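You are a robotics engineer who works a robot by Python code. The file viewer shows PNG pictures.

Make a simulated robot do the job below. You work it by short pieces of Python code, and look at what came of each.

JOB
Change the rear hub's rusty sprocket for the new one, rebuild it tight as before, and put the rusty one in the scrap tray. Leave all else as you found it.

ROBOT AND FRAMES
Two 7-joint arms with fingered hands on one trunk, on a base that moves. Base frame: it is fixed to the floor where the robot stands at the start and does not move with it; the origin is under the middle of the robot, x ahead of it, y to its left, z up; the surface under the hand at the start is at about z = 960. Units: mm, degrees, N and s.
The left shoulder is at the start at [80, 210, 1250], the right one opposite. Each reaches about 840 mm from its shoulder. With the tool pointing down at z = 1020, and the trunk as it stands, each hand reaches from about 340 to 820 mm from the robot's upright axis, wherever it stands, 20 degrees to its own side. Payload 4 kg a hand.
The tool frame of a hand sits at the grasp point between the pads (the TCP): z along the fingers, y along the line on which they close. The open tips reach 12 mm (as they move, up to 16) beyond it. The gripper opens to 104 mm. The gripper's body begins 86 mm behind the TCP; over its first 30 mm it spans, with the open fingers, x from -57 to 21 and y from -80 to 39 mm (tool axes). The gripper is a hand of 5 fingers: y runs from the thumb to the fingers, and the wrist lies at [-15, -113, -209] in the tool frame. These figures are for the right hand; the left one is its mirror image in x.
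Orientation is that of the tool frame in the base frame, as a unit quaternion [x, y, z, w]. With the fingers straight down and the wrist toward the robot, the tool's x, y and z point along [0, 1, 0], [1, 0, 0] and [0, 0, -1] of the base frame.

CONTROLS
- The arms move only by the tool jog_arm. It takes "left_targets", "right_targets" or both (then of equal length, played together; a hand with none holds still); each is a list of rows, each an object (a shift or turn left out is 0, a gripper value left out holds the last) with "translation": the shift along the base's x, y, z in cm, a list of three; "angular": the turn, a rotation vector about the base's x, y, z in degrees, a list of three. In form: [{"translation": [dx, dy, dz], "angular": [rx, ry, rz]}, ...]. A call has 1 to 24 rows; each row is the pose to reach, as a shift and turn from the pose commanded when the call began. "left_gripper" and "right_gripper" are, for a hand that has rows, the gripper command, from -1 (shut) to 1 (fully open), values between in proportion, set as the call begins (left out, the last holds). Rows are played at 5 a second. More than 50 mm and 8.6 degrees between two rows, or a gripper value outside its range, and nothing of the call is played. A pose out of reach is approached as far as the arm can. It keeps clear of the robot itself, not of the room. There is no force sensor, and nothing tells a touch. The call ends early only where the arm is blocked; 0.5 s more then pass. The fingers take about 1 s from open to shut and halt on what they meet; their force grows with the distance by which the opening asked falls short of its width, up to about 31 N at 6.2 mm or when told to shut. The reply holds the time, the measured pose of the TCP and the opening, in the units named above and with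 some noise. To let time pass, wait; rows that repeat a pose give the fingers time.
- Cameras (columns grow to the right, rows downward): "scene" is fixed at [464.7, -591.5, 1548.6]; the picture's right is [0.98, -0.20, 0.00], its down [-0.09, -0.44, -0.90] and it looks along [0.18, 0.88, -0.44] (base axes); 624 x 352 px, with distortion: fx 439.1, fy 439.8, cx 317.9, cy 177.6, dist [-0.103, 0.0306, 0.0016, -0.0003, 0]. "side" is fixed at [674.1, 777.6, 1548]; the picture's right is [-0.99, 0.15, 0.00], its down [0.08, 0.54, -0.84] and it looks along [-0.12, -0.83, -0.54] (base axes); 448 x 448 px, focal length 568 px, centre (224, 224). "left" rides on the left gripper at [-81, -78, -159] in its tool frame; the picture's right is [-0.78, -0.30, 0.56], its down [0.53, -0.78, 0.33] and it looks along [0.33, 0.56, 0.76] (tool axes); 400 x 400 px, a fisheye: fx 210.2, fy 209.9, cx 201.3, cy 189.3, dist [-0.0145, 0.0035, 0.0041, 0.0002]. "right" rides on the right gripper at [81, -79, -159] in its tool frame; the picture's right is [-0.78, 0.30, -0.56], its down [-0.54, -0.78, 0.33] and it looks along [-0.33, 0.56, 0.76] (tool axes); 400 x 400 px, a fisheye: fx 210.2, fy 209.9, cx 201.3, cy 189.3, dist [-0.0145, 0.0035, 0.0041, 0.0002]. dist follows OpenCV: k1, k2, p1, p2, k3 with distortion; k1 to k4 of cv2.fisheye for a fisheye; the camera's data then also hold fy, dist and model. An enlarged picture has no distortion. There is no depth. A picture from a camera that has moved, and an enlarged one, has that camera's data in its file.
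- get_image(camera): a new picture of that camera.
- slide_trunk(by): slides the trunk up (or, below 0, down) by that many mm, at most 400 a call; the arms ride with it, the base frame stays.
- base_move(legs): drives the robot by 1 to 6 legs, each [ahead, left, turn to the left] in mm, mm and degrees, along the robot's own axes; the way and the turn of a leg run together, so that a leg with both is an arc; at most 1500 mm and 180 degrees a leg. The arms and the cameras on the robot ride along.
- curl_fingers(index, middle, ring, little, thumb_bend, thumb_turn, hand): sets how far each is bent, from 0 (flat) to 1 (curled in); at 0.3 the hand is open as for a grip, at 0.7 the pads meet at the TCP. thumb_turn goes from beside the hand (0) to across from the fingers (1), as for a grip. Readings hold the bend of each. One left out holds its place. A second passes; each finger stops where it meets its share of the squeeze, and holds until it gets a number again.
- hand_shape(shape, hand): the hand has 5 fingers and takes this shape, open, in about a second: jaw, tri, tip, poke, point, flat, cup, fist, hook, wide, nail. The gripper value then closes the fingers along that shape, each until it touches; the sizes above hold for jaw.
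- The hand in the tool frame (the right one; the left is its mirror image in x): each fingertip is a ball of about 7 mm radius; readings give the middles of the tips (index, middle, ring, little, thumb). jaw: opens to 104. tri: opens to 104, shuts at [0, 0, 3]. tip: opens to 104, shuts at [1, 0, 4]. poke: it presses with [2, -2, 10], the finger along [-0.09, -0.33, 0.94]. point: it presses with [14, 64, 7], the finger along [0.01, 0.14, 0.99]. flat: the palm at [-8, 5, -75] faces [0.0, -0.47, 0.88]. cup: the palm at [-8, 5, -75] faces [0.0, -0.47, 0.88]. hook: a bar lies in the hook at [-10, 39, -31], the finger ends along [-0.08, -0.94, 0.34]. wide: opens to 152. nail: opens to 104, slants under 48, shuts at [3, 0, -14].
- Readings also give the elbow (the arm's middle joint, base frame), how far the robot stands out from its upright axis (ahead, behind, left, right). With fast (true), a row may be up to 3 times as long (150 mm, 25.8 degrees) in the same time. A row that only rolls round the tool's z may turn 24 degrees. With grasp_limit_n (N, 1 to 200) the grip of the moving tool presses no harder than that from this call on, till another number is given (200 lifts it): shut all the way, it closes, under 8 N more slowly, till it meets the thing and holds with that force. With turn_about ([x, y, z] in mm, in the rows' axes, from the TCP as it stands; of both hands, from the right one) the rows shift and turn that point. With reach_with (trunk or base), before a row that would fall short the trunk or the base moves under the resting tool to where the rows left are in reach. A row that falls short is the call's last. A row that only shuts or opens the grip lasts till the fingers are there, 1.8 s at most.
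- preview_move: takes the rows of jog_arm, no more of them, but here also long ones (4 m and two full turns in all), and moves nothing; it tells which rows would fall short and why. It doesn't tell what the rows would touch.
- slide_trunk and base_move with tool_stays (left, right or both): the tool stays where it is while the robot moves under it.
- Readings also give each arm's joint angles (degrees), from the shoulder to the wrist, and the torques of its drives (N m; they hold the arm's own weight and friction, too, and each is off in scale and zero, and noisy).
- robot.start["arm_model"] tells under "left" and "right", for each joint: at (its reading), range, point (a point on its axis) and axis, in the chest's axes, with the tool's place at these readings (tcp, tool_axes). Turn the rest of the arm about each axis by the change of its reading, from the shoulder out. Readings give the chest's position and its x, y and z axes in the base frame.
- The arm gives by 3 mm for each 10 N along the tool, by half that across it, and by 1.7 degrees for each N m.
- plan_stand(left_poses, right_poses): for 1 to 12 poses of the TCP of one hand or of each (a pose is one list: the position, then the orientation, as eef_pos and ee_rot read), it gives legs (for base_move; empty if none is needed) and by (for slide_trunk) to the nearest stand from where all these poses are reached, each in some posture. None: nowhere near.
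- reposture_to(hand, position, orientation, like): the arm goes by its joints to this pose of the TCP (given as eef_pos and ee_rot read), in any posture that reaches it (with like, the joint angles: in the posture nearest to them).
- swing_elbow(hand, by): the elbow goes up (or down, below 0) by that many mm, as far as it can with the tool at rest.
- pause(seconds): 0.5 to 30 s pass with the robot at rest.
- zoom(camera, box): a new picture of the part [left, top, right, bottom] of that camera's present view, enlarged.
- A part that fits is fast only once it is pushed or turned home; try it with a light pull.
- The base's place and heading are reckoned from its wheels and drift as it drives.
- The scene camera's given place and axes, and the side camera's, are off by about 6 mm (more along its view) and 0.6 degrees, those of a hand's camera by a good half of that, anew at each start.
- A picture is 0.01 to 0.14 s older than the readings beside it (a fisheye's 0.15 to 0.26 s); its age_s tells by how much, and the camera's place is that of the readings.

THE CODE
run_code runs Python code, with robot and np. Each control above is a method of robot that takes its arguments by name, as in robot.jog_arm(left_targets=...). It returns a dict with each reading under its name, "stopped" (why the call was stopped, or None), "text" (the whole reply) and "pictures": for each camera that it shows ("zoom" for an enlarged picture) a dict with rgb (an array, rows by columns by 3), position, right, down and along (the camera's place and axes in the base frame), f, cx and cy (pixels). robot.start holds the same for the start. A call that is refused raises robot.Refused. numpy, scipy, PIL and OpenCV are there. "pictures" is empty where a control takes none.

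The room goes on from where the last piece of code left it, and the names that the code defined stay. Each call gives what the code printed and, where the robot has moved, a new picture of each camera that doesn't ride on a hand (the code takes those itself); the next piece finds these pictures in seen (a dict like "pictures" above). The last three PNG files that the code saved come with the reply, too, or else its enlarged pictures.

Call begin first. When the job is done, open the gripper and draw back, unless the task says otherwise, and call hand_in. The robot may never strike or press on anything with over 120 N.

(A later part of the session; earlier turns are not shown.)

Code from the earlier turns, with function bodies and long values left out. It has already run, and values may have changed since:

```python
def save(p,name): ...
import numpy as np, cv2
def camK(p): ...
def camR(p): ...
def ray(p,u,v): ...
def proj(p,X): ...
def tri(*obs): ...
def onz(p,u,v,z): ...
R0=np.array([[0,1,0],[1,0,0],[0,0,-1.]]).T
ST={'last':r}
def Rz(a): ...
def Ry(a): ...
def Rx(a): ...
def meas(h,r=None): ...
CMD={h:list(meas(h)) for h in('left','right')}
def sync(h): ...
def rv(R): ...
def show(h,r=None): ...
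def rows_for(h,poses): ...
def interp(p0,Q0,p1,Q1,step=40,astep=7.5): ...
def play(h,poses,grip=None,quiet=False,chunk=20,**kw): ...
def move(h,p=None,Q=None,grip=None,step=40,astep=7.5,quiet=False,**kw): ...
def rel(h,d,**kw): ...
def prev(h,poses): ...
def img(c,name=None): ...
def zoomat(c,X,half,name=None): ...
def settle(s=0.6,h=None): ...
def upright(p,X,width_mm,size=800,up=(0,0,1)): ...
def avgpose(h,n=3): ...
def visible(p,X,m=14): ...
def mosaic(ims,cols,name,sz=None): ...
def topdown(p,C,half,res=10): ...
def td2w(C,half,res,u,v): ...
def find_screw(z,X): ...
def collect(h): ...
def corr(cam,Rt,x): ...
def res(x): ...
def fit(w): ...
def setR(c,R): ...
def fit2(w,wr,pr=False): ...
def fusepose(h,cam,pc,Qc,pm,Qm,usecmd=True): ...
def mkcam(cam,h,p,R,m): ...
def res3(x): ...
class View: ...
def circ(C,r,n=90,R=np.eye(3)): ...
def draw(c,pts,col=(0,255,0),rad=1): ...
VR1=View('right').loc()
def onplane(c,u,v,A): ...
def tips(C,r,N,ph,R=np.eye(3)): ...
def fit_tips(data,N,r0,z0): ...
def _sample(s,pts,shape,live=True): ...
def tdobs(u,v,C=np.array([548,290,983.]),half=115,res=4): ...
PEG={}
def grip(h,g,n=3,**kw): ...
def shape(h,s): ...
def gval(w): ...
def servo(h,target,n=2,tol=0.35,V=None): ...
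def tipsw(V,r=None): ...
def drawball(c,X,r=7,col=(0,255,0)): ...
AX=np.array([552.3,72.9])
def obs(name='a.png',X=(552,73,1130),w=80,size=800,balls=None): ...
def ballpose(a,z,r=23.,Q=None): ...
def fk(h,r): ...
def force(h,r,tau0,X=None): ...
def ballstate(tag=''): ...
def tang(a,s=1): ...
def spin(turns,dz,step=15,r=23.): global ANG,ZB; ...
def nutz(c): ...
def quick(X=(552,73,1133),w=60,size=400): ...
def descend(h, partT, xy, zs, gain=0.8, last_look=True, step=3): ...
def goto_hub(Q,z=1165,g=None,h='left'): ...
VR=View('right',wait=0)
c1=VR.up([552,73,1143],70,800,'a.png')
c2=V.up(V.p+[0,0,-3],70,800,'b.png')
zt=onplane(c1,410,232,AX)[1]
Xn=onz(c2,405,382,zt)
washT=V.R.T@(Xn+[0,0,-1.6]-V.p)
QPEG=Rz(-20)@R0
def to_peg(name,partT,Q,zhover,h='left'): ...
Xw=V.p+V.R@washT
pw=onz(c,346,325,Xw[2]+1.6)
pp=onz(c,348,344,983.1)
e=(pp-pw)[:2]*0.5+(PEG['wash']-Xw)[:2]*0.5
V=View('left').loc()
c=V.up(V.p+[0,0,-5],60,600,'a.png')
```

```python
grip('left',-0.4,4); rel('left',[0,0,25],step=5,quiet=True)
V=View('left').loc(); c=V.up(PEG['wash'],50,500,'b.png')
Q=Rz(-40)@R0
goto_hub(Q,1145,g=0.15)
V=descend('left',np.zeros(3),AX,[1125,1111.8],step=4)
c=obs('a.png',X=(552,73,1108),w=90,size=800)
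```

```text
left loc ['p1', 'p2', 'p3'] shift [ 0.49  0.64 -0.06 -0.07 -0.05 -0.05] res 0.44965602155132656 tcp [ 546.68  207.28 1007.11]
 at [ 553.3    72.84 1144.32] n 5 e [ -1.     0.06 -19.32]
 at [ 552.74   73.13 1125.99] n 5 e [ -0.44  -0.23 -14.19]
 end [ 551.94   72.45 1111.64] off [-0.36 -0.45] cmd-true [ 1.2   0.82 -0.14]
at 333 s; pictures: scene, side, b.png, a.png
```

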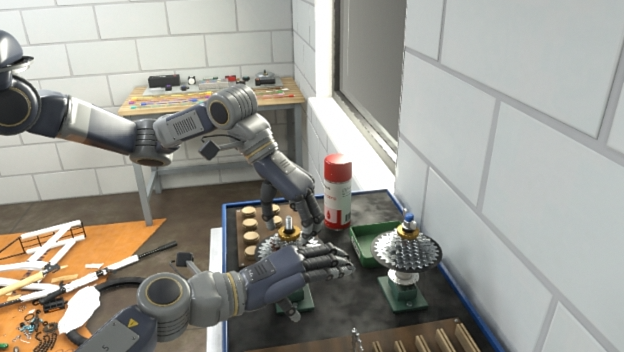

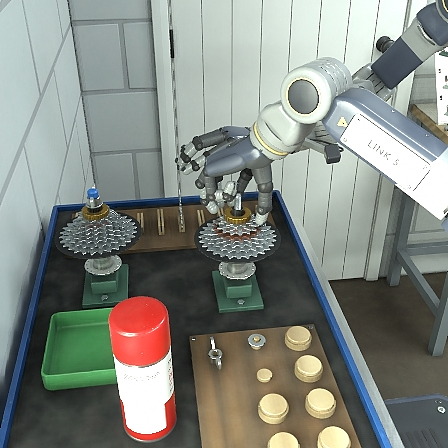

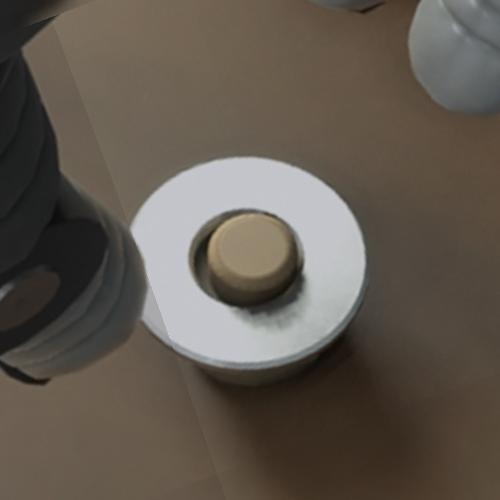

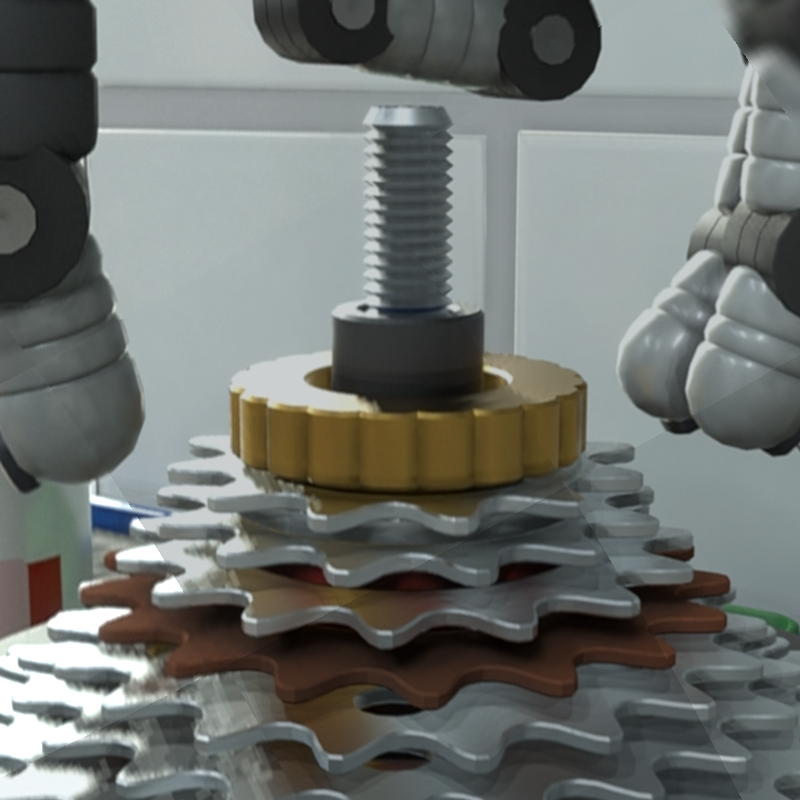

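```python
rel('left',[0.2,0.3,0],quiet=True)
print(grip('left',-1,6,grasp_limit_n=200)); 
c=obs('a.png',X=(552,73,1100),w=90,size=700)
tau0=np.array(ST['last']['left_joint torques'])
YAW=-40
for k in range(3):
    YAW+=5; move('left',None,Rz(YAW)@R0,quiet=True); show('left'); print(ST['last']['left_fingertips'],np.array(ST['last']['left_joint torques'])-tau0)
c=obs('b.png',X=(552,73,1100),w=90,size=700)
```

```text
(30.0, array([[ -9.3,  22. ,   4.1],
       [  8.7,  26. ,   3.2],
       [ 25.2,  -5.6, -64.2],
       [ 36.3,  -5.9, -69. ],
       [  0.2, -24.5,   2.4]]))
left t 336.4 pos [ 551.4   70.3 1113.3] err [-1.94 -3.27  1.8 ] roterr [-0.26 -0.    0.03] w 25.4 J [30.9, 59.5, -62.7, 91.7, 50.4, -77.5, 10.3] stop None
[[-9.8, 19.3, 3.4], [10.3, 21.9, 4.2], [25.2, -4.1, -66.2], [35.8, -6.1, -70.9], [2.0, -21.5, 1.4]] [ 0.53 -0.35 -0.21 -0.82 -0.65 -0.15 -0.01]
left t 337.1 pos [ 552.2   69.4 1114.6] err [-1.14 -4.17  3.1 ] roterr [-0.45 -0.13 -0.25] w 19.8 J [30.2, 59.3, -62.6, 92.8, 46.9, -78.6, 16.3] stop None
[[-9.6, 14.0, 3.6], [9.9, 20.6, 2.3], [25.2, -4.1, -66.2], [35.8, -6.1, -70.9], [1.6, -18.0, 2.2]] [ 0.47 -2.48 -2.99 -1.04 -0.27 -0.91 -0.24]
left t 337.6 pos [ 551.7   70.1 1116.3] err [-1.64 -3.47  4.8 ] roterr [-0.77 -0.49 -0.  ] w 18.8 J [29.4, 58.8, -62.9, 94.2, 42.7, -80.1, 22.6] stop None
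[[-9.6, 14.0, 3.6], [8.8, 20.0, 3.8], [25.2, -4.1, -66.2], [35.8, -6.1, -70.9], [5.2, -16.8, 1.5]] [ 0.22 -2.12 -2.68 -1.24 -0.27 -1.22 -0.02]
at 338 s; pictures: scene, side, a.png, b.png
```

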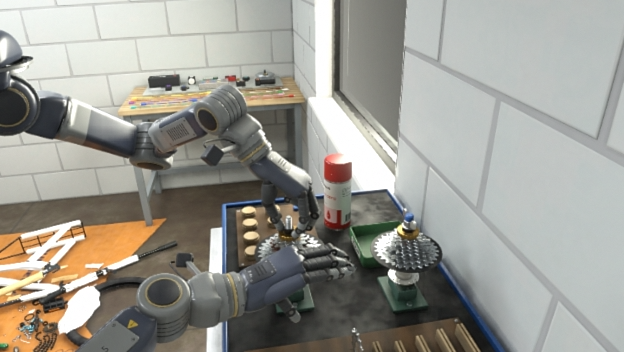

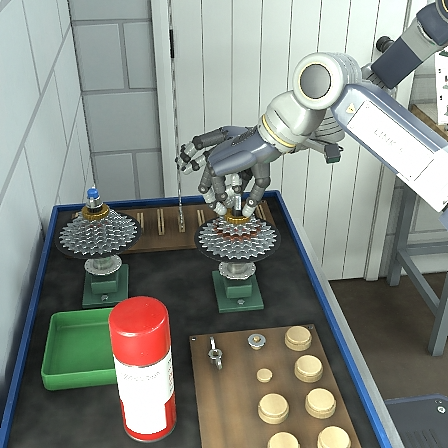

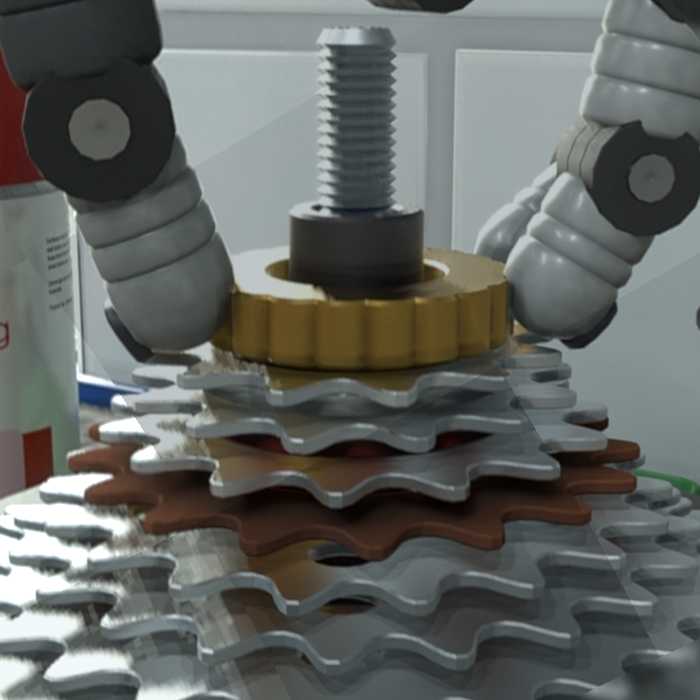

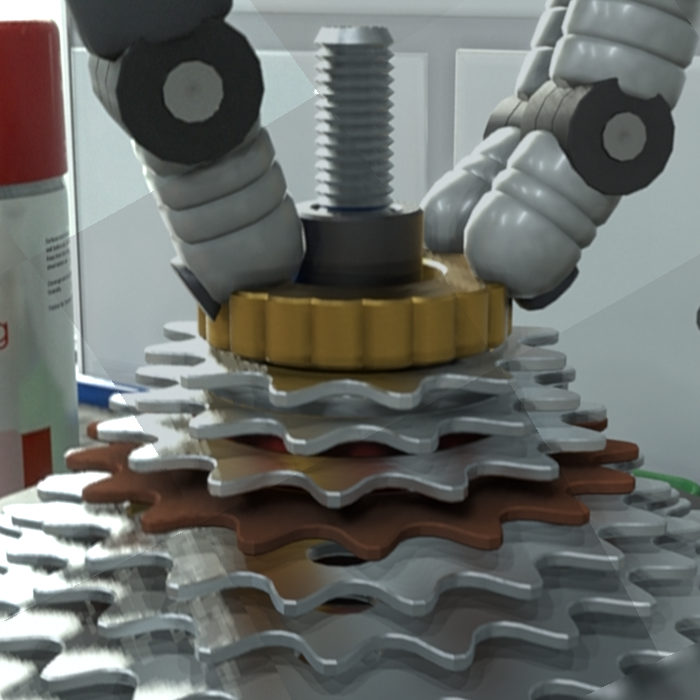

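```python
print(grip('left',0.15,5))
YAW=-40
move('left',CMD['left'][0]+[0,0,4],Rz(YAW)@R0,quiet=True)
V=descend('left',np.zeros(3),AX,[1110.6],step=2)
print(grip('left',-1,6,grasp_limit_n=8)); show('left')
c=obs('a.png',X=(552,73,1104),w=80,size=700)
rel('left',[0,0,-2],step=1); 
print(grip('left',-1,4,grasp_limit_n=22)); show('left')
c=obs('b.png',X=(552,73,1104),w=80,size=700)
```

```text
(59.5, array([[ -7.9,  36. ,   4.2],
       [  8.4,  37.5,   3.2],
       [ 24.6,  -7.1, -54.8],
       [ 35. ,  -7.9, -62.1],
       [ -1. , -37.4,   3. ]]))
 at [ 552.04   72.53 1116.33] n 5 e [ 0.26  0.37 -5.73]
 end [ 550.9    73.39 1109.77] off [-1.4   0.49] cmd-true [ 2.65  0.48 -0.01]
(35.6, array([[ -8.5,  22.4,   4.5],
       [  9.3,  27.4,   4.3],
       [ 25.3,  -7.6, -62.6],
       [ 36.6,  -7.8, -68.7],
       [ -0.3, -25.2,   3.7]]))
left t 344.4 pos [ 551.4   72.2 1112.3] err [-2.15 -1.66  2.53] roterr [-0.05  0.1   0.05] w 35.6 J [31.5, 59.9, -62.7, 90.2, 54.4, -76.4, 4.1] stop None
left t 345.0 pos [ 551.3   72.2 1112.3] err [-2.25 -1.66  4.53] roterr [-0.21 -0.1   0.05] w 35.5 J [31.6, 59.8, -62.8, 90.3, 54.3, -76.3, 4.1] stop None
(32.8, array([[ -8.8,  24.2,   4.2],
       [  9.3,  27.4,   4.3],
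       [ 25.5,  -4.5, -64.9],
       [ 37.1,  -5.8, -70.8],
       [ -0.5, -23.9,   3.1]]))
left t 345.9 pos [ 551.2   72.2 1112.2] err [-2.35 -1.66  4.43] roterr [-0.31 -0.15  0.05] w 32.8 J [31.6, 59.7, -62.8, 90.3, 54.2, -76.2, 4.0] stop None
at 346 s; pictures: scene, side, a.png, b.png
```

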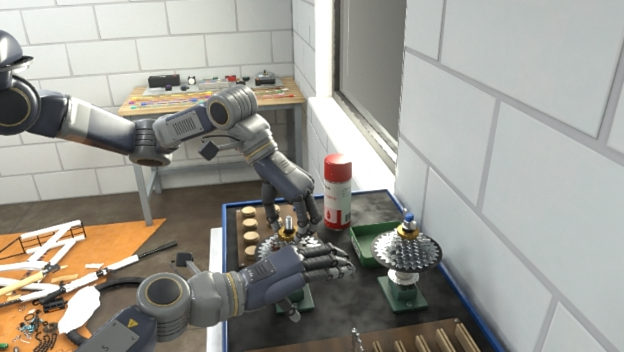

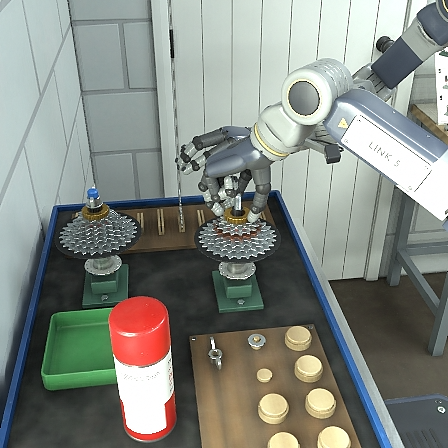

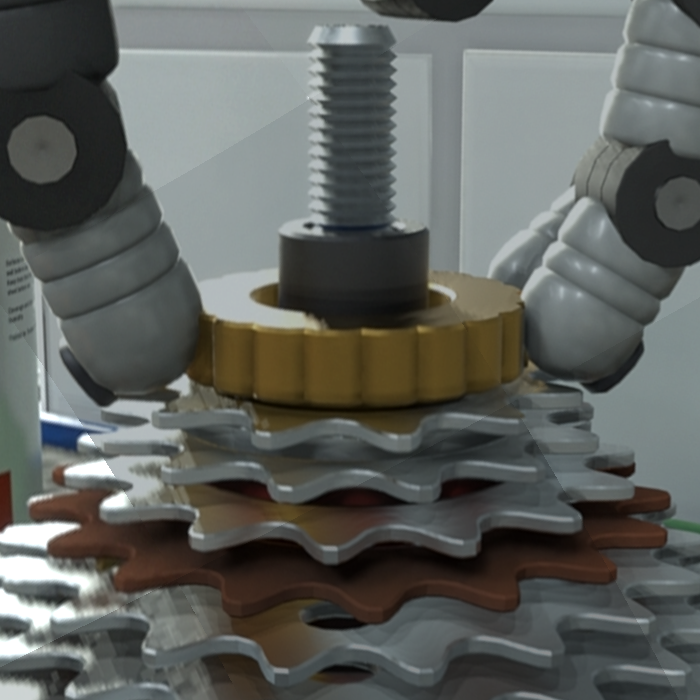

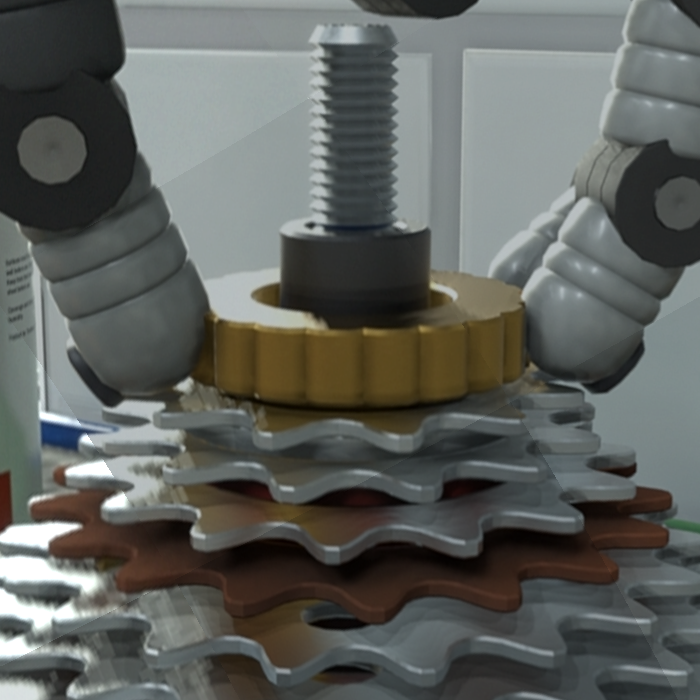

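```python
rel('left',[0,0,1],quiet=True)
for k in range(4):
    YAW+=5; move('left',None,Rz(YAW)@R0,quiet=True); show('left'); r=ST['last']; print([r['left_fingertips'][i] for i in(0,1,4)],np.array(r['left_joint torques'])-tau0)
    if r['left_width']<26: break
c=obs('b.png',X=(552,73,1104),w=80,size=700)
```

```text
left t 346.9 pos [ 550.4   71.4 1111.2] err [-3.15 -2.46  2.43] roterr [-0.35 -0.31 -0.33] w 32.3 J [31.3, 59.2, -63.1, 91.9, 50.3, -76.8, 9.8] stop None
[[-8.8, 24.2, 4.2], [9.3, 27.4, 4.3], [2.0, -23.5, 2.9]] [-0.12 -0.94 -1.2  -0.64 -0.43 -0.09  0.04]
left t 347.5 pos [ 549.7   71.5 1110.3] err [-3.85 -2.36  1.53] roterr [-0.38 -0.48 -0.67] w 31.7 J [30.7, 58.6, -63.4, 93.2, 46.4, -78.0, 15.7] stop None
[[-10.0, 21.9, 3.6], [8.9, 27.9, 4.1], [3.5, -24.1, 2.1]] [ 0.69 -0.86 -0.4  -1.75 -0.79 -0.22  0.02]
left t 348.2 pos [ 550.7   72.  1110.6] err [-2.85 -1.86  1.83] roterr [-0.51 -0.05 -0.83] w 30.9 J [29.9, 58.3, -63.3, 94.0, 43.2, -79.7, 21.4] stop None
[[-10.8, 22.8, 3.8], [8.7, 27.2, 4.4], [3.5, -24.1, 2.1]] [-0.12 -1.36 -1.32 -1.14 -0.57 -0.42  0.24]
left t 348.9 pos [ 551.6   73.1 1111.3] err [-1.95 -0.76  2.53] roterr [-0.37 -0.68 -0.87] w 31.1 J [29.1, 57.9, -63.7, 95.1, 38.9, -81.4, 27.2] stop None
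[[-9.9, 23.3, 4.2], [8.7, 27.2, 4.4], [3.1, -23.9, 2.2]] [-0.69 -2.03 -2.24 -1.16  0.02 -0.6   0.4 ]
at 349 s; pictures: scene, side, b.png
```

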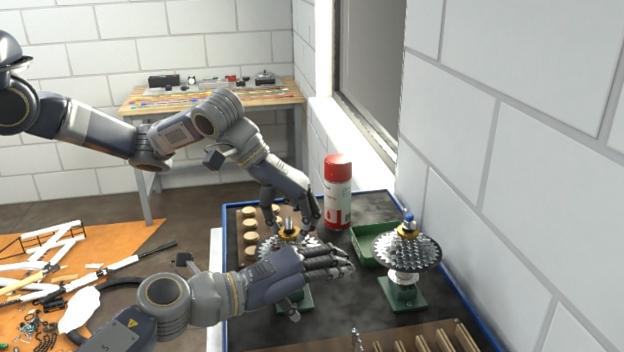

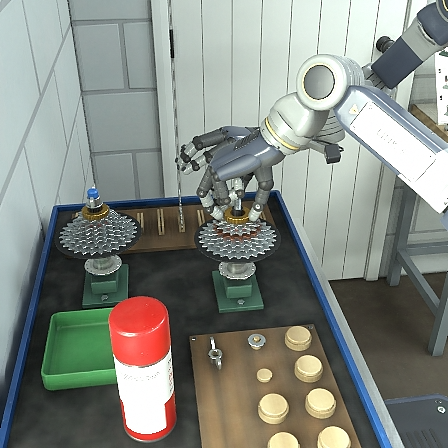

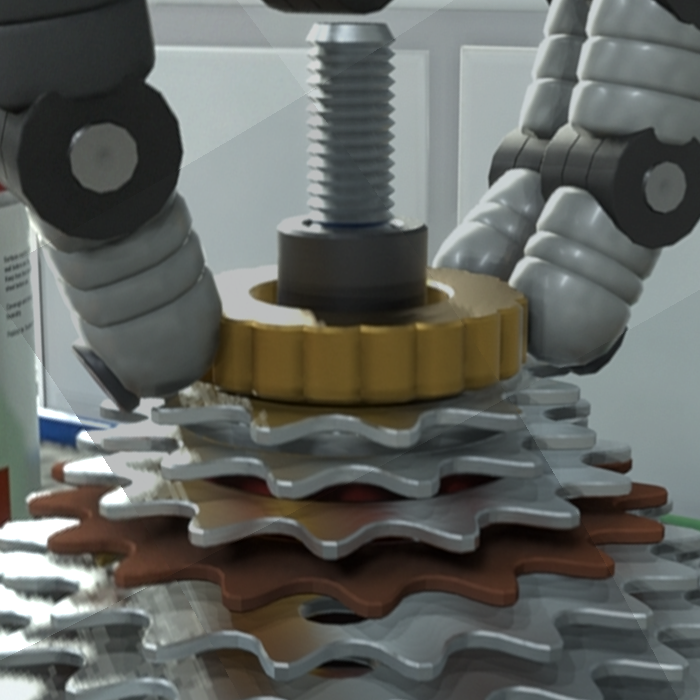

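```python
VFIX=View('right',wait=0); PFIX=(VR1.p.copy(),VR1.R.copy())
def RV():
    v=View('right',wait=0); v.p,v.R=PFIX[0].copy(),PFIX[1].copy(); return v
def strip(z=1101,h=170):
    return RV().up([AX[0]-16,AX[1]-10,z],45,600,hgt=h)['rgb']
ims=[strip()]
for k in range(4):
    YAW+=4; move('left',None,Rz(YAW)@R0,quiet=True); show('left'); r=ST['last']; print([r['left_fingertips'][i] for i in(0,1,4)],np.array(r['left_joint torques'])-tau0)
    ims.append(strip())
    if r['left_width']<26: break
mosaic(ims,1,'a.png')
```

```text
left t 349.5 pos [ 552.4   75.5 1111.5] err [-1.15  1.64  2.73] roterr [-0.32 -0.53 -1.09] w 31.1 J [28.1, 57.8, -63.5, 95.3, 36.4, -83.1, 31.3] stop None
[[-10.2, 24.4, 3.6], [8.7, 27.2, 4.4], [1.8, -24.2, 3.5]] [-1.47 -1.92 -1.77 -0.28  0.42 -0.13  0.56]
left t 350.1 pos [ 551.4   73.  1112.5] err [-2.15 -0.86  3.73] roterr [-0.36 -0.29 -0.98] w 31.1 J [27.2, 58.4, -64.3, 95.6, 34.2, -84.9, 36.7] stop None
[[-10.1, 23.7, 3.3], [10.5, 26.9, 4.2], [-2.8, -23.4, 3.1]] [-0.68 -1.85 -1.98 -0.06 -0.19 -0.42  0.18]
left t 350.7 pos [ 551.8   71.7 1111.3] err [-1.75 -2.16  2.53] roterr [ 0.05 -0.41 -0.6 ] w 31.0 J [25.6, 58.4, -64.4, 95.6, 31.4, -87.3, 41.5] stop None
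[[-10.1, 23.7, 3.3], [9.3, 27.3, 4.2], [2.0, -23.8, 3.3]] [ 0.31 -1.12 -1.55 -1.61 -0.64 -0.54  0.04]
left t 351.2 pos [ 550.5   68.9 1110.6] err [-3.05 -4.96  1.83] roterr [-0.42 -0.39 -0.46] w 30.3 J [24.3, 58.2, -64.2, 95.6, 29.0, -89.3, 45.9] stop None
[[-10.4, 22.5, 4.0], [8.9, 27.7, 3.5], [4.0, -23.4, 3.6]] [ 1.17 -1.36 -0.51 -1.91 -1.09 -0.9   0.01]
at 351 s; pictures: scene, side, a.png
```

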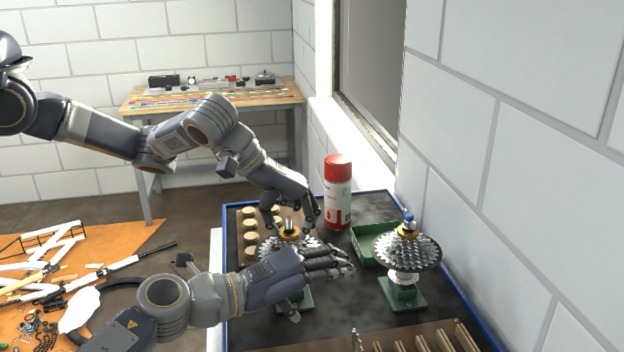

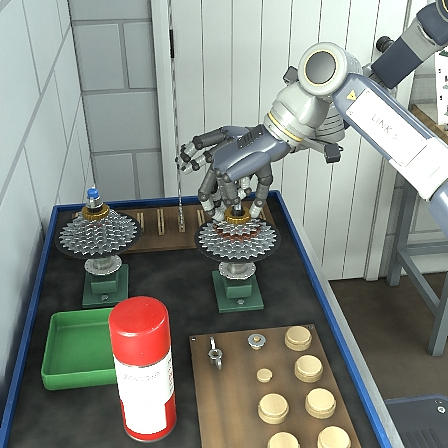

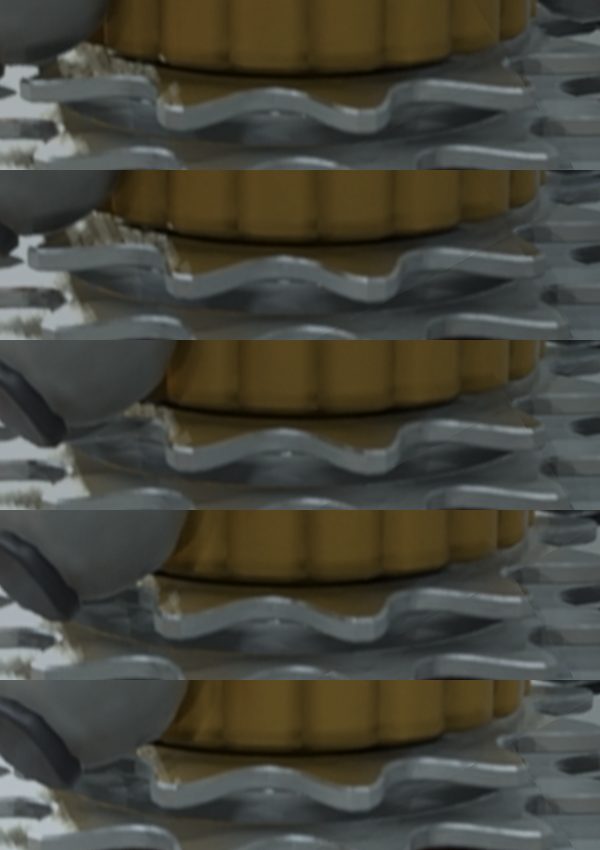

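```python
print(grip('left',0.1,5)); YAW=-40
move('left',CMD['left'][0]+[0,0,12],quiet=True); move('left',None,Rz(YAW)@R0,quiet=True)
V=descend('left',np.zeros(3),AX,[1116.0],step=2)
tau0=np.array(ST['last']['left_joint torques']); HC=CMD['left'][0].copy()
def st(tag=''):
    r=ST['last']; p,R=meas('left'); print(tag,'pos',p,'err',p-CMD['left'][0],'rot',rv(R@CMD['left'][1].T),'w',r['left_width'],[r['left_fingertips'][i] for i in(0,1,4)],'F',force('left',r,tau0),'t7',round(r['left_joint torques'][6]-tau0[6],2))
grip('left',-0.5,6,grasp_limit_n=200); st('closed')
for k in range(3):
    rel('left',[0,0,-3],step=1.5,quiet=True); st('push')
c=obs('a.png',X=(552,73,1106),w=80,size=700)
```

```text
(56.9, array([[ -9. ,  35.9,   4.1],
       [  8.6,  36.4,   3.9],
       [ 23.8,  -7.4, -55.5],
       [ 36.3,  -8.1, -61.8],
       [  0.7, -36.9,   2.9]]))
 at [ 551.46   73.43 1121.33] n 5 e [ 0.84 -0.53 -5.33]
 end [ 552.41   73.57 1116.  ] off [0.11 0.67] cmd-true [ 1.81 -0.13 -0.56]
closed pos [ 551.2   72.2 1117.9] err [-3.02 -1.24  2.46] rot [ 0.   -0.    0.31] w 29.1 [[-8.2, 18.3, 3.2], [8.9, 20.1, 2.8], [0.6, -18.9, 2.0]] F [-0.82  0.02  5.66] t7 -0.16
push pos [ 551.6   72.1 1118. ] err [-2.62 -1.34  5.56] rot [-0.16 -0.2   0.05] w 28.0 [[-7.5, 18.1, 2.6], [9.1, 20.9, 3.7], [0.6, -18.9, 2.0]] F [-2.87  1.25 13.01] t7 -0.2
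push pos [ 552.    72.4 1118.6] err [-2.22 -1.04  9.16] rot [-0.27 -0.51  0.05] w 29.0 [[-7.5, 18.1, 2.6], [8.8, 21.0, 2.9], [0.6, -18.9, 2.0]] F [-3.11  2.31 18.38] t7 -0.22
push pos [ 551.9   72.4 1118.8] err [-2.32 -1.04 12.36] rot [-0.43 -0.71  0.31] w 28.0 [[-7.9, 17.4, 2.9], [8.8, 21.0, 2.9], [0.6, -18.9, 2.0]] F [-3.88  3.05 24.27] t7 -0.27
at 362 s; pictures: scene, side, a.png
```

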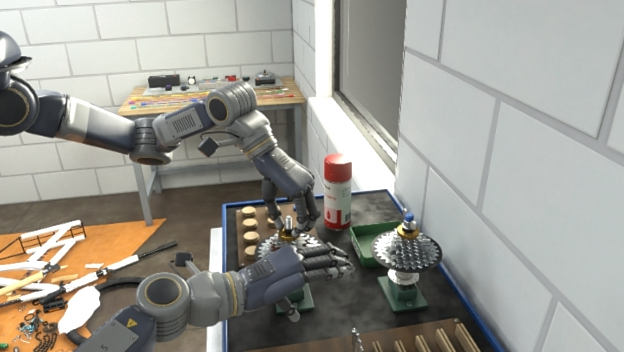

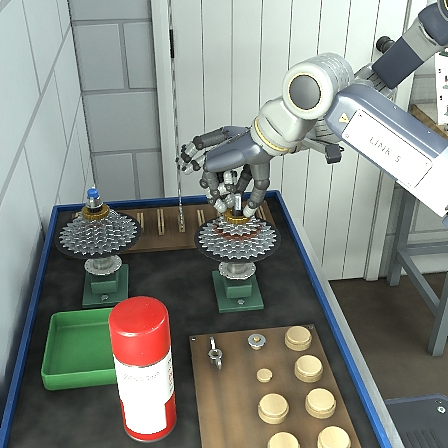

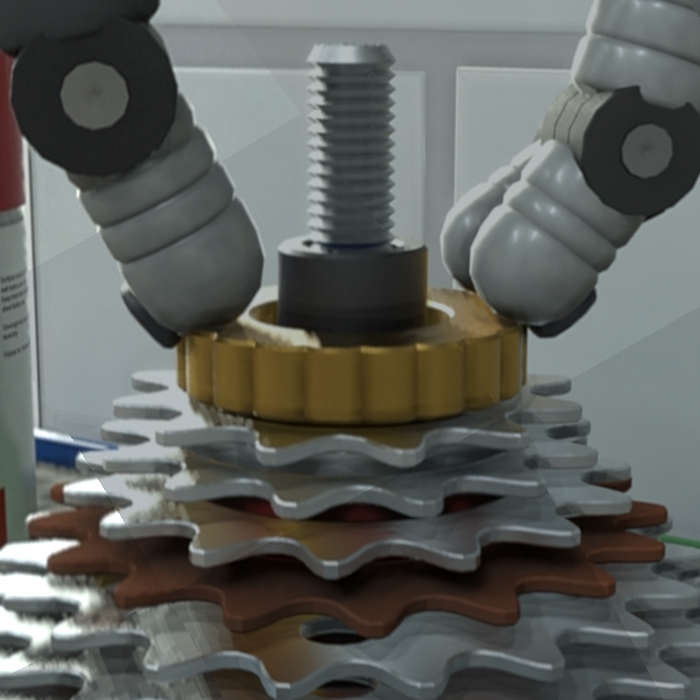

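```python
ims=[strip()]
for k in range(4):
    YAW+=4; move('left',None,Rz(YAW)@R0,quiet=True); st(YAW); ims.append(strip())
mosaic(ims,1,'a.png')
```

```text
-36 pos [ 552.2   72.1 1117.8] err [-2.02 -1.34 11.36] rot [-0.25 -0.77  0.  ] w 28.3 [[-7.9, 17.4, 2.9], [8.6, 20.3, 3.3], [2.5, -19.2, 1.9]] F [-5.    2.31 23.01] t7 -0.09
-32 pos [ 552.    71.4 1118.7] err [-2.22 -2.04 12.26] rot [-0.43 -0.63 -0.46] w 27.7 [[-7.8, 16.4, 2.5], [9.5, 21.0, 3.2], [4.0, -19.0, 2.6]] F [-6.51  2.21 24.09] t7 -0.12
-28 pos [ 551.8   70.9 1118.5] err [-2.42 -2.54 12.06] rot [-0.2  -0.79 -0.56] w 28.3 [[-8.9, 16.0, 2.9], [9.5, 21.0, 3.2], [5.7, -18.5, 2.0]] F [-7.8   1.55 24.02] t7 -0.05
-24 pos [ 551.    70.7 1117.8] err [-3.22 -2.74 11.36] rot [-0.36 -0.5  -0.65] w 27.5 [[-8.7, 15.5, 1.6], [8.4, 21.0, 2.8], [6.9, -19.2, 1.5]] F [-6.36 -0.16 22.09] t7 -0.13
at 365 s; pictures: scene, side, a.png
```

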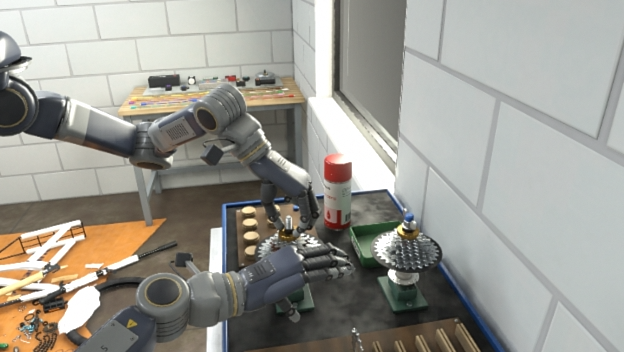

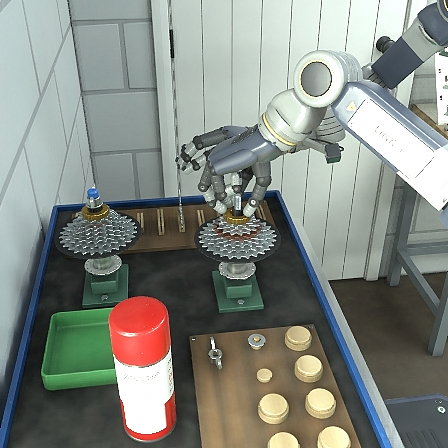

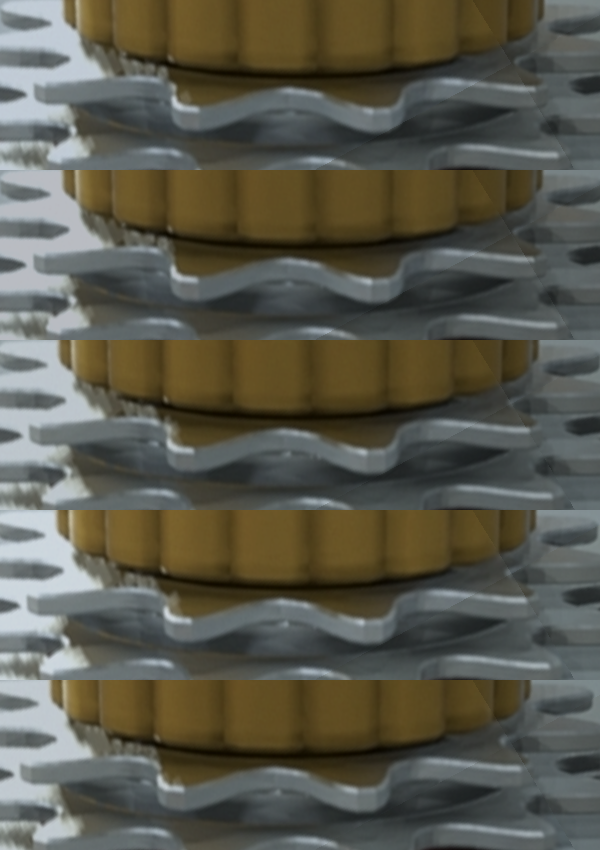

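```python
ims=[]
for k in range(4):
    YAW+=6; move('left',None,Rz(YAW)@R0,quiet=True); st(YAW); ims.append(strip())
    if ST['last']['left_width']<20: break
mosaic(ims,1,'a.png'); c=obs('b.png',X=(552,73,1106),w=80,size=700)
```

```text
-18 pos [ 553.7   70.6 1117.6] err [-0.52 -2.84 11.16] rot [-0.1  -0.64 -0.55] w 27.8 [[-8.7, 15.5, 1.6], [8.3, 20.1, 3.0], [7.5, -19.3, 1.0]] F [-6.6  -0.67 24.8 ] t7 -0.01
-12 pos [ 553.5   70.6 1117.7] err [-0.72 -2.84 11.26] rot [-0.35 -1.02 -0.82] w 28.0 [[-8.7, 15.5, 1.6], [9.1, 20.9, 2.6], [8.9, -18.2, 1.7]] F [-5.3  -0.63 24.65] t7 0.06
-6 pos [ 552.2   71.3 1117.8] err [-2.02 -2.14 11.36] rot [-0.05 -0.97 -0.65] w 28.1 [[-8.7, 15.5, 1.6], [8.2, 21.0, 3.5], [8.9, -18.2, 1.7]] F [-4.92 -0.95 23.96] t7 0.03
0 pos [ 551.7   70.4 1118.3] err [-2.52 -3.04 11.86] rot [-0.24 -0.89 -0.65] w 27.1 [[-8.7, 16.8, 2.0], [8.2, 21.0, 3.5], [8.9, -18.2, 1.7]] F [-4.81 -2.92 23.66] t7 0.0
at 367 s; pictures: scene, side, a.png, b.png
```

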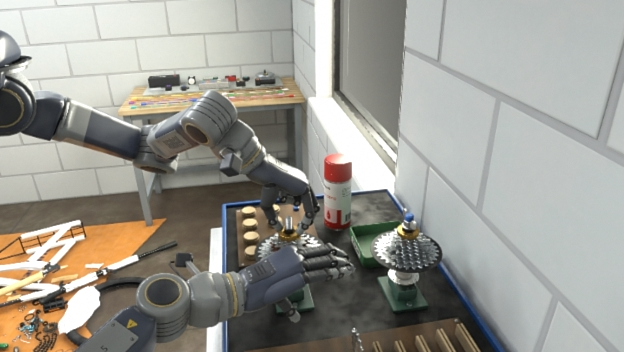

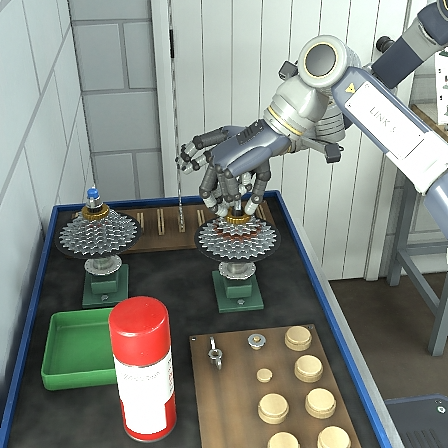

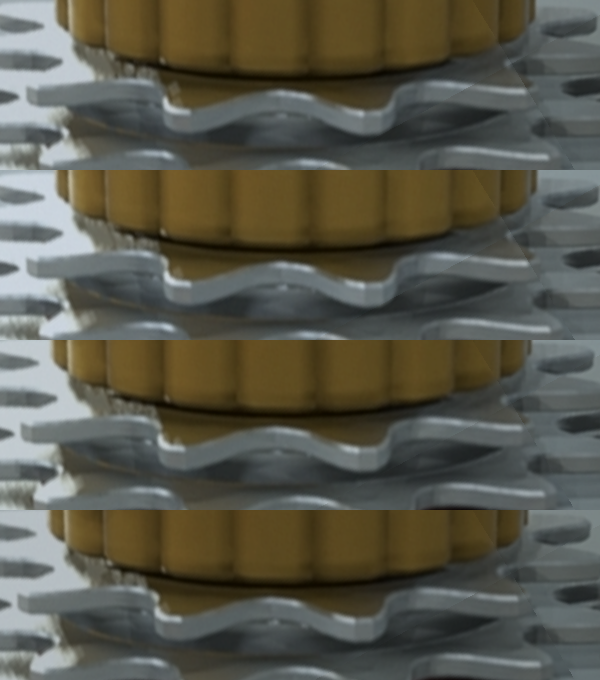

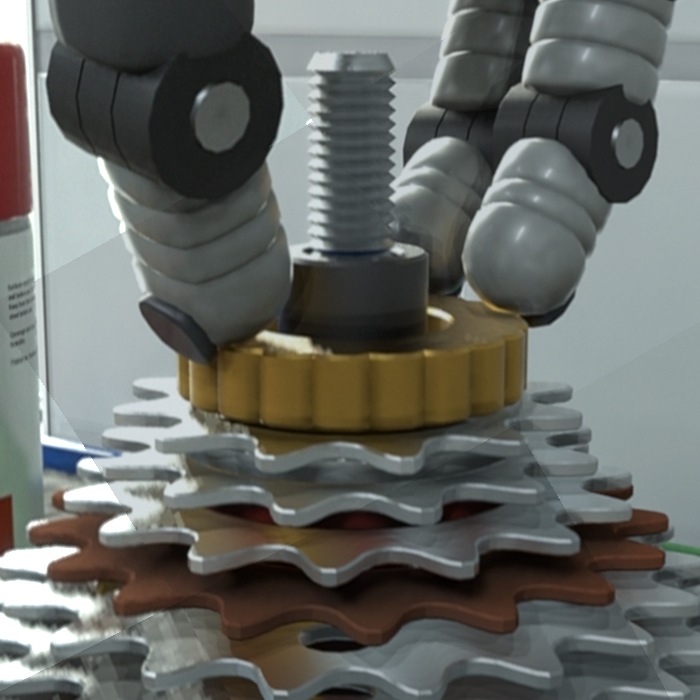

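```python
move('left',HC+[0,0,6],step=4,quiet=True); grip('left',0.1,5); YAW=-40
def QL(y,pitch=-2.0): return Rz(y)@Ry(pitch)@R0
move('left',None,QL(YAW),quiet=True)
V=descend('left',np.zeros(3),AX,[1111.0],step=2)
tau0=np.array(ST['last']['left_joint torques']); HC=CMD['left'][0].copy()
grip('left',-1,6,grasp_limit_n=10); st('closed')
rel('left',[0,0,-2],step=1,quiet=True); st('down')
grip('left',-1,5,grasp_limit_n=200); st('full')
c=obs('b.png',X=(552,73,1106),w=80,size=700)
ims=[strip()]
for k in range(5):
    YAW+=5; move('left',None,QL(YAW),quiet=True); st(YAW); ims.append(strip())
    if ST['last']['left_width']<24: break
mosaic(ims,1,'a.png'); c=obs('c.png',X=(552,73,1106),w=80,size=700)
```

```text
at [ 553.15   72.84 1121.58] n 5 e [ -0.85   0.06 -10.58]
 end [ 551.65   73.7  1111.91] off [-0.65  0.8 ] cmd-true [ 1.89 -0.22 -1.05]
closed pos [ 551.    73.3 1112.2] err [-2.54 -0.18  1.34] rot [-0.1  -0.12  0.21] w 33.5 [[-8.9, 22.2, 3.8], [9.0, 23.1, 4.9], [-0.2, -24.5, 2.7]] F [ 1.2  -0.67  0.23] t7 -0.07
down pos [ 551.8   73.9 1111.1] err [-1.74  0.42  2.24] rot [-0.05 -0.22  0.31] w 34.0 [[-8.9, 22.2, 3.8], [9.0, 23.1, 4.9], [-0.2, -24.5, 2.7]] F [-0.6   0.51  5.16] t7 -0.11
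full pos [ 551.7   74.1 1111.3] err [-1.84  0.62  2.44] rot [-0.1  -0.12  0.31] w 27.6 [[-9.2, 22.0, 3.4], [10.4, 22.0, 4.0], [-0.7, -23.3, 3.1]] F [-0.51  0.69  4.87] t7 -0.13
-35 pos [ 551.2   72.2 1111.4] err [-2.34 -1.28  2.54] rot [-0.05 -0.02 -0.23] w 26.9 [[-10.3, 20.9, 3.5], [10.4, 22.0, 4.0], [2.0, -24.5, 3.9]] F [-1.35  1.09  4.77] t7 0.05
-30 pos [ 551.3   72.4 1112.5] err [-2.24 -1.08  3.64] rot [-0.21 -0.29 -0.41] w 25.2 [[-9.8, 19.0, 4.9], [9.2, 22.0, 3.8], [3.8, -23.7, 1.8]] F [-2.25  0.49  6.66] t7 0.04
-25 pos [ 550.4   71.1 1112.3] err [-3.14 -2.38  3.44] rot [-0.33 -0.17 -0.74] w 23.9 [[-9.8, 19.0, 4.9], [8.0, 23.8, 4.1], [5.7, -23.6, 2.5]] F [-1.93 -0.58  5.06] t7 0.12
at 380 s; pictures: scene, side, b.png, a.png, c.png
```

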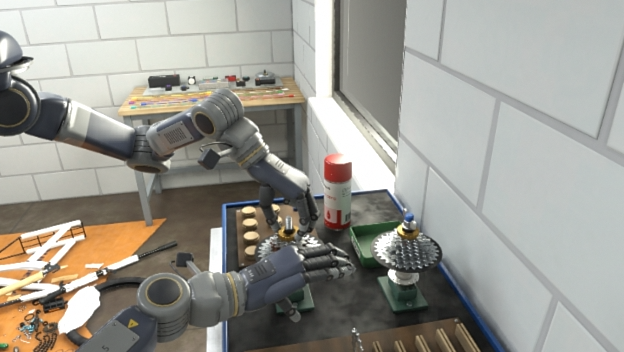

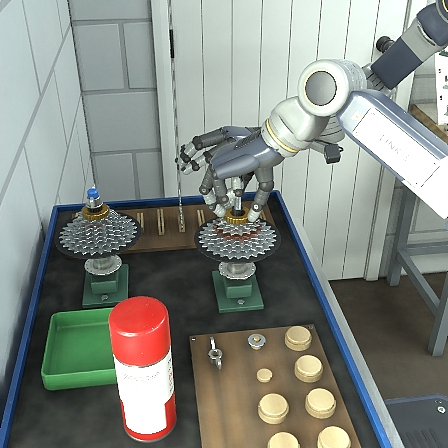

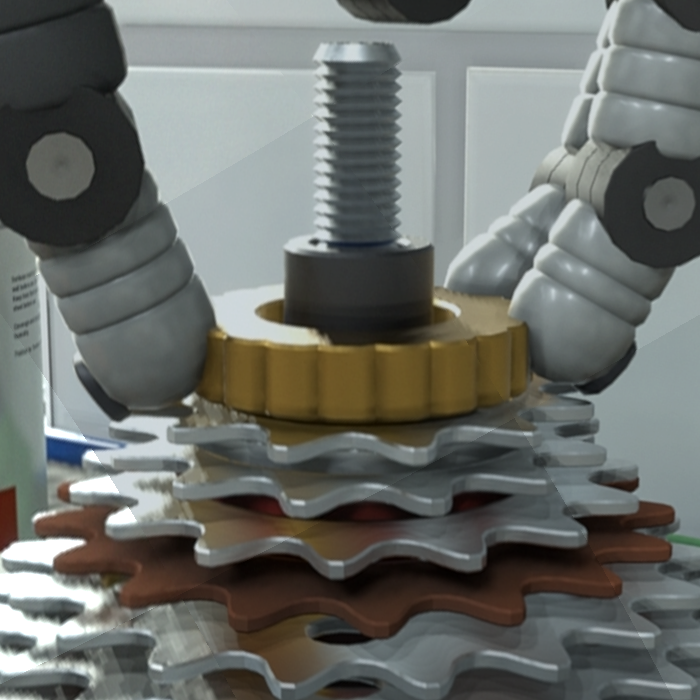

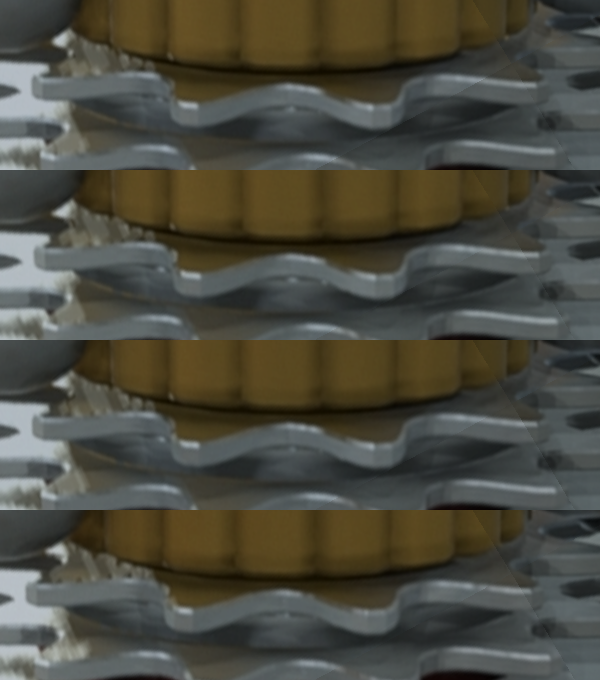

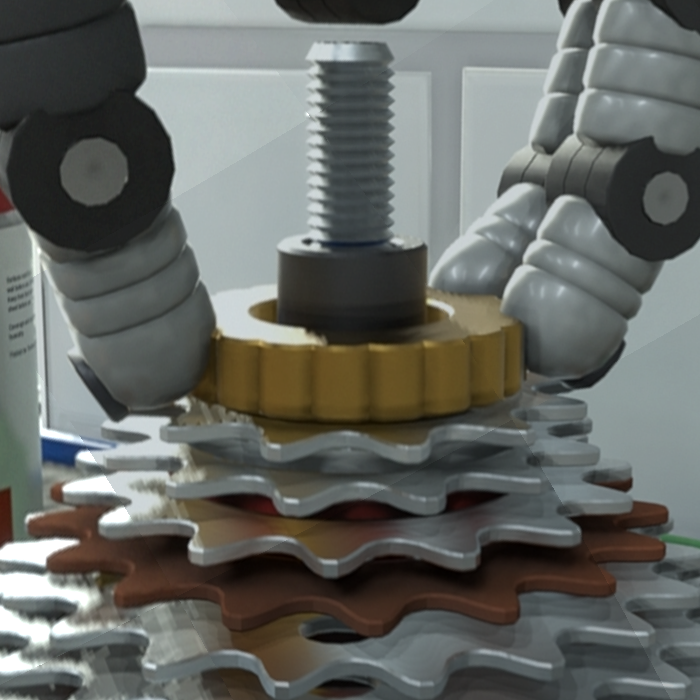

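```python
rel('left',[0,0,-3],step=1.5,quiet=True); st('down')
ims=[]
for k in range(5):
    YAW+=4; move('left',CMD['left'][0]+tang(YAW)*0.8,QL(YAW),quiet=True); st(YAW); ims.append(strip())
    if ST['last']['left_width']<19: break
mosaic(ims,1,'a.png'); c=obs('c.png',X=(552,73,1106),w=80,size=700)
```

```text
down pos [ 551.    71.3 1111.2] err [-2.54 -2.18  5.34] rot [-0.3  -0.43 -0.99] w 24.6 [[-11.2, 19.8, 3.2], [9.4, 22.1, 4.6], [3.3, -23.8, 2.0]] F [-3.99  1.07 14.49] t7 0.18
-21 pos [ 554.    74.4 1111.9] err [0.17 0.17 6.04] rot [-0.3  -0.09 -0.35] w 24.0 [[-9.9, 20.9, 4.4], [9.9, 19.9, 4.0], [-5.2, -24.0, 4.2]] F [-0.1   2.11 11.6 ] t7 0.21
-17 pos [ 553.7   75.3 1110.7] err [-0.36  0.31  4.84] rot [-0.26 -0.42  0.16] w 24.5 [[-10.1, 22.2, 4.0], [9.3, 18.7, 4.5], [-6.9, -24.7, 3.2]] F [-0.94  2.05 11.69] t7 -0.01
-13 pos [ 552.4   74.7 1111. ] err [-1.84 -1.07  5.14] rot [-0.31 -0.41 -0.08] w 24.5 [[-10.1, 22.2, 4.0], [8.6, 20.1, 3.9], [-4.7, -23.9, 2.3]] F [-1.81  1.18 13.52] t7 -0.1
-9 pos [ 552.7   74.  1111.3] err [-1.67 -2.56  5.44] rot [-0.21 -0.58 -0.09] w 25.0 [[-10.7, 20.9, 3.4], [8.9, 20.8, 3.7], [-1.2, -25.0, 3.2]] F [-3.93 -1.51 13.2 ] t7 -0.17
-5 pos [ 552.2   72.8 1111.3] err [-2.24 -4.56  5.44] rot [-0.17 -0.34 -0.11] w 25.1 [[-10.7, 20.9, 3.4], [8.9, 20.8, 3.7], [1.3, -24.2, 2.1]] F [-3.88 -3.52 12.05] t7 -0.16
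at 385 s; pictures: scene, side, a.png, c.png
```

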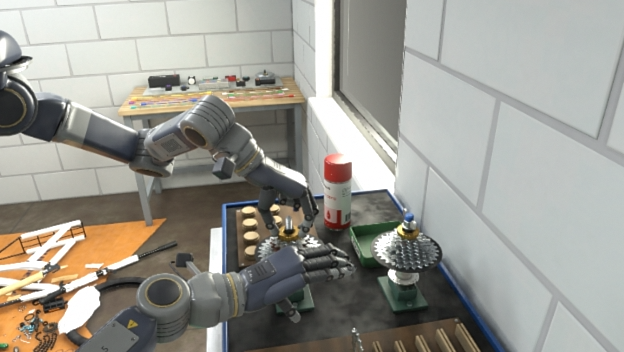

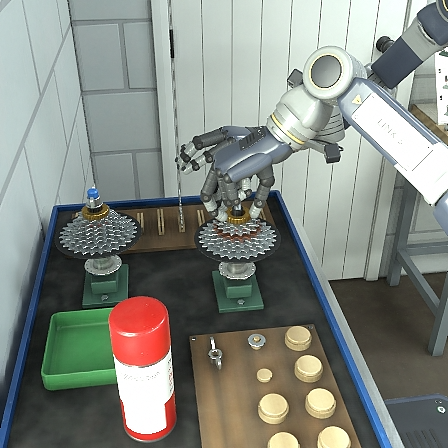

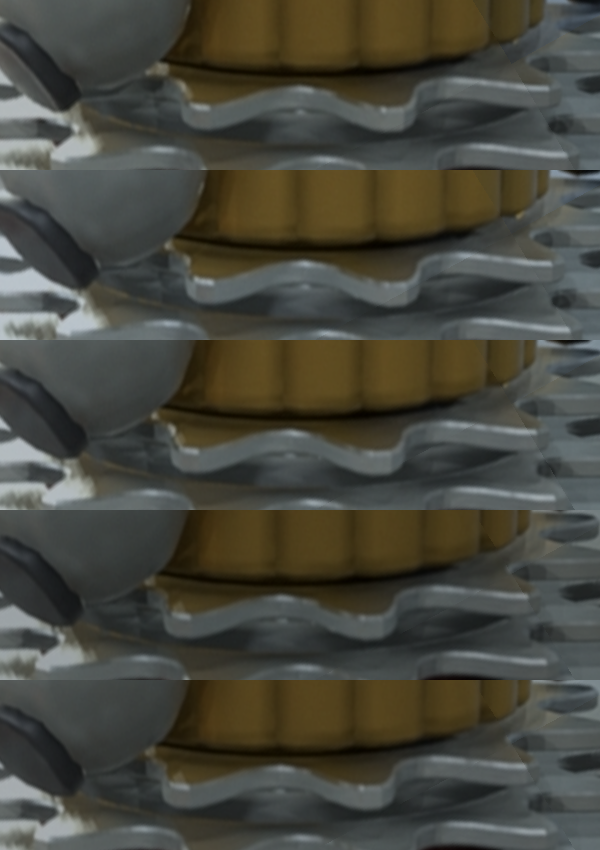

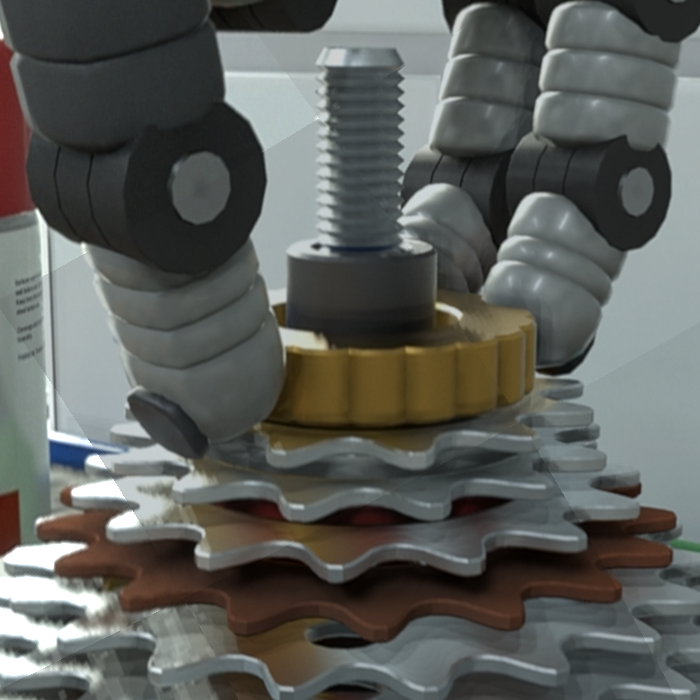

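```python
rel('left',[0,-2,2],step=1.5,quiet=True); st('up')
ims=[]
for k in range(6):
    YAW+=5; move('left',None,QL(YAW),quiet=True); st(YAW); ims.append(RV().up([AX[0]-10,AX[1]-14,1103],45,600,hgt=170)['rgb'])
    if ST['last']['left_width']<19: break
mosaic(ims,1,'a.png'); c=obs('c.png',X=(552,73,1106),w=80,size=700)
```

```text
up pos [ 552.2   72.7 1111.3] err [-2.24 -2.66  3.44] rot [-0.09 -0.43  0.06] w 25.1 [[-10.7, 20.9, 3.4], [8.7, 21.7, 4.0], [1.3, -24.2, 2.1]] F [-2.82 -2.33  9.29] t7 -0.15
0 pos [ 552.2   72.4 1111.4] err [-2.24 -2.96  3.54] rot [-0.24 -0.51 -0.33] w 25.4 [[-10.7, 20.9, 3.4], [8.7, 21.7, 4.0], [2.1, -24.5, 2.5]] F [-3.32 -3.15  9.08] t7 0.01
5 pos [ 552.3   72.9 1111.4] err [-2.14 -2.46  3.54] rot [-0.15 -0.36 -0.3 ] w 25.7 [[-8.9, 20.6, 3.3], [9.4, 20.9, 4.7], [0.6, -24.9, 2.2]] F [-2.32 -2.03  7.66] t7 0.02
10 pos [ 552.3   73.  1111.4] err [-2.14 -2.36  3.54] rot [-0.07 -0.2  -0.35] w 25.7 [[-8.9, 20.6, 3.3], [9.4, 20.9, 4.7], [0.8, -24.2, 3.3]] F [-2.38 -2.92  7.7 ] t7 0.03
15 pos [ 552.3   73.1 1111.4] err [-2.14 -2.26  3.54] rot [-0.06 -0.29 -0.3 ] w 25.7 [[-8.9, 20.6, 3.3], [9.4, 20.9, 4.7], [0.8, -24.2, 3.3]] F [-1.93 -2.95  6.96] t7 0.02
20 pos [ 552.3   73.2 1111.4] err [-2.14 -2.16  3.54] rot [-0.06 -0.23 -0.37] w 25.8 [[-8.9, 20.6, 3.3], [9.4, 20.9, 4.7], [0.8, -24.2, 3.3]] F [-2.01 -3.44  7.68] t7 -0.02
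25 pos [ 552.3   73.2 1111.4] err [-2.14 -2.16  3.54] rot [-0.01 -0.08 -0.09] w 25.8 [[-8.9, 20.6, 3.3], [9.4, 20.9, 4.7], [0.8, -24.2, 3.3]] F [-1.17 -3.49  6.62] t7 0.01
at 389 s; pictures: scene, side, a.png, c.png
```

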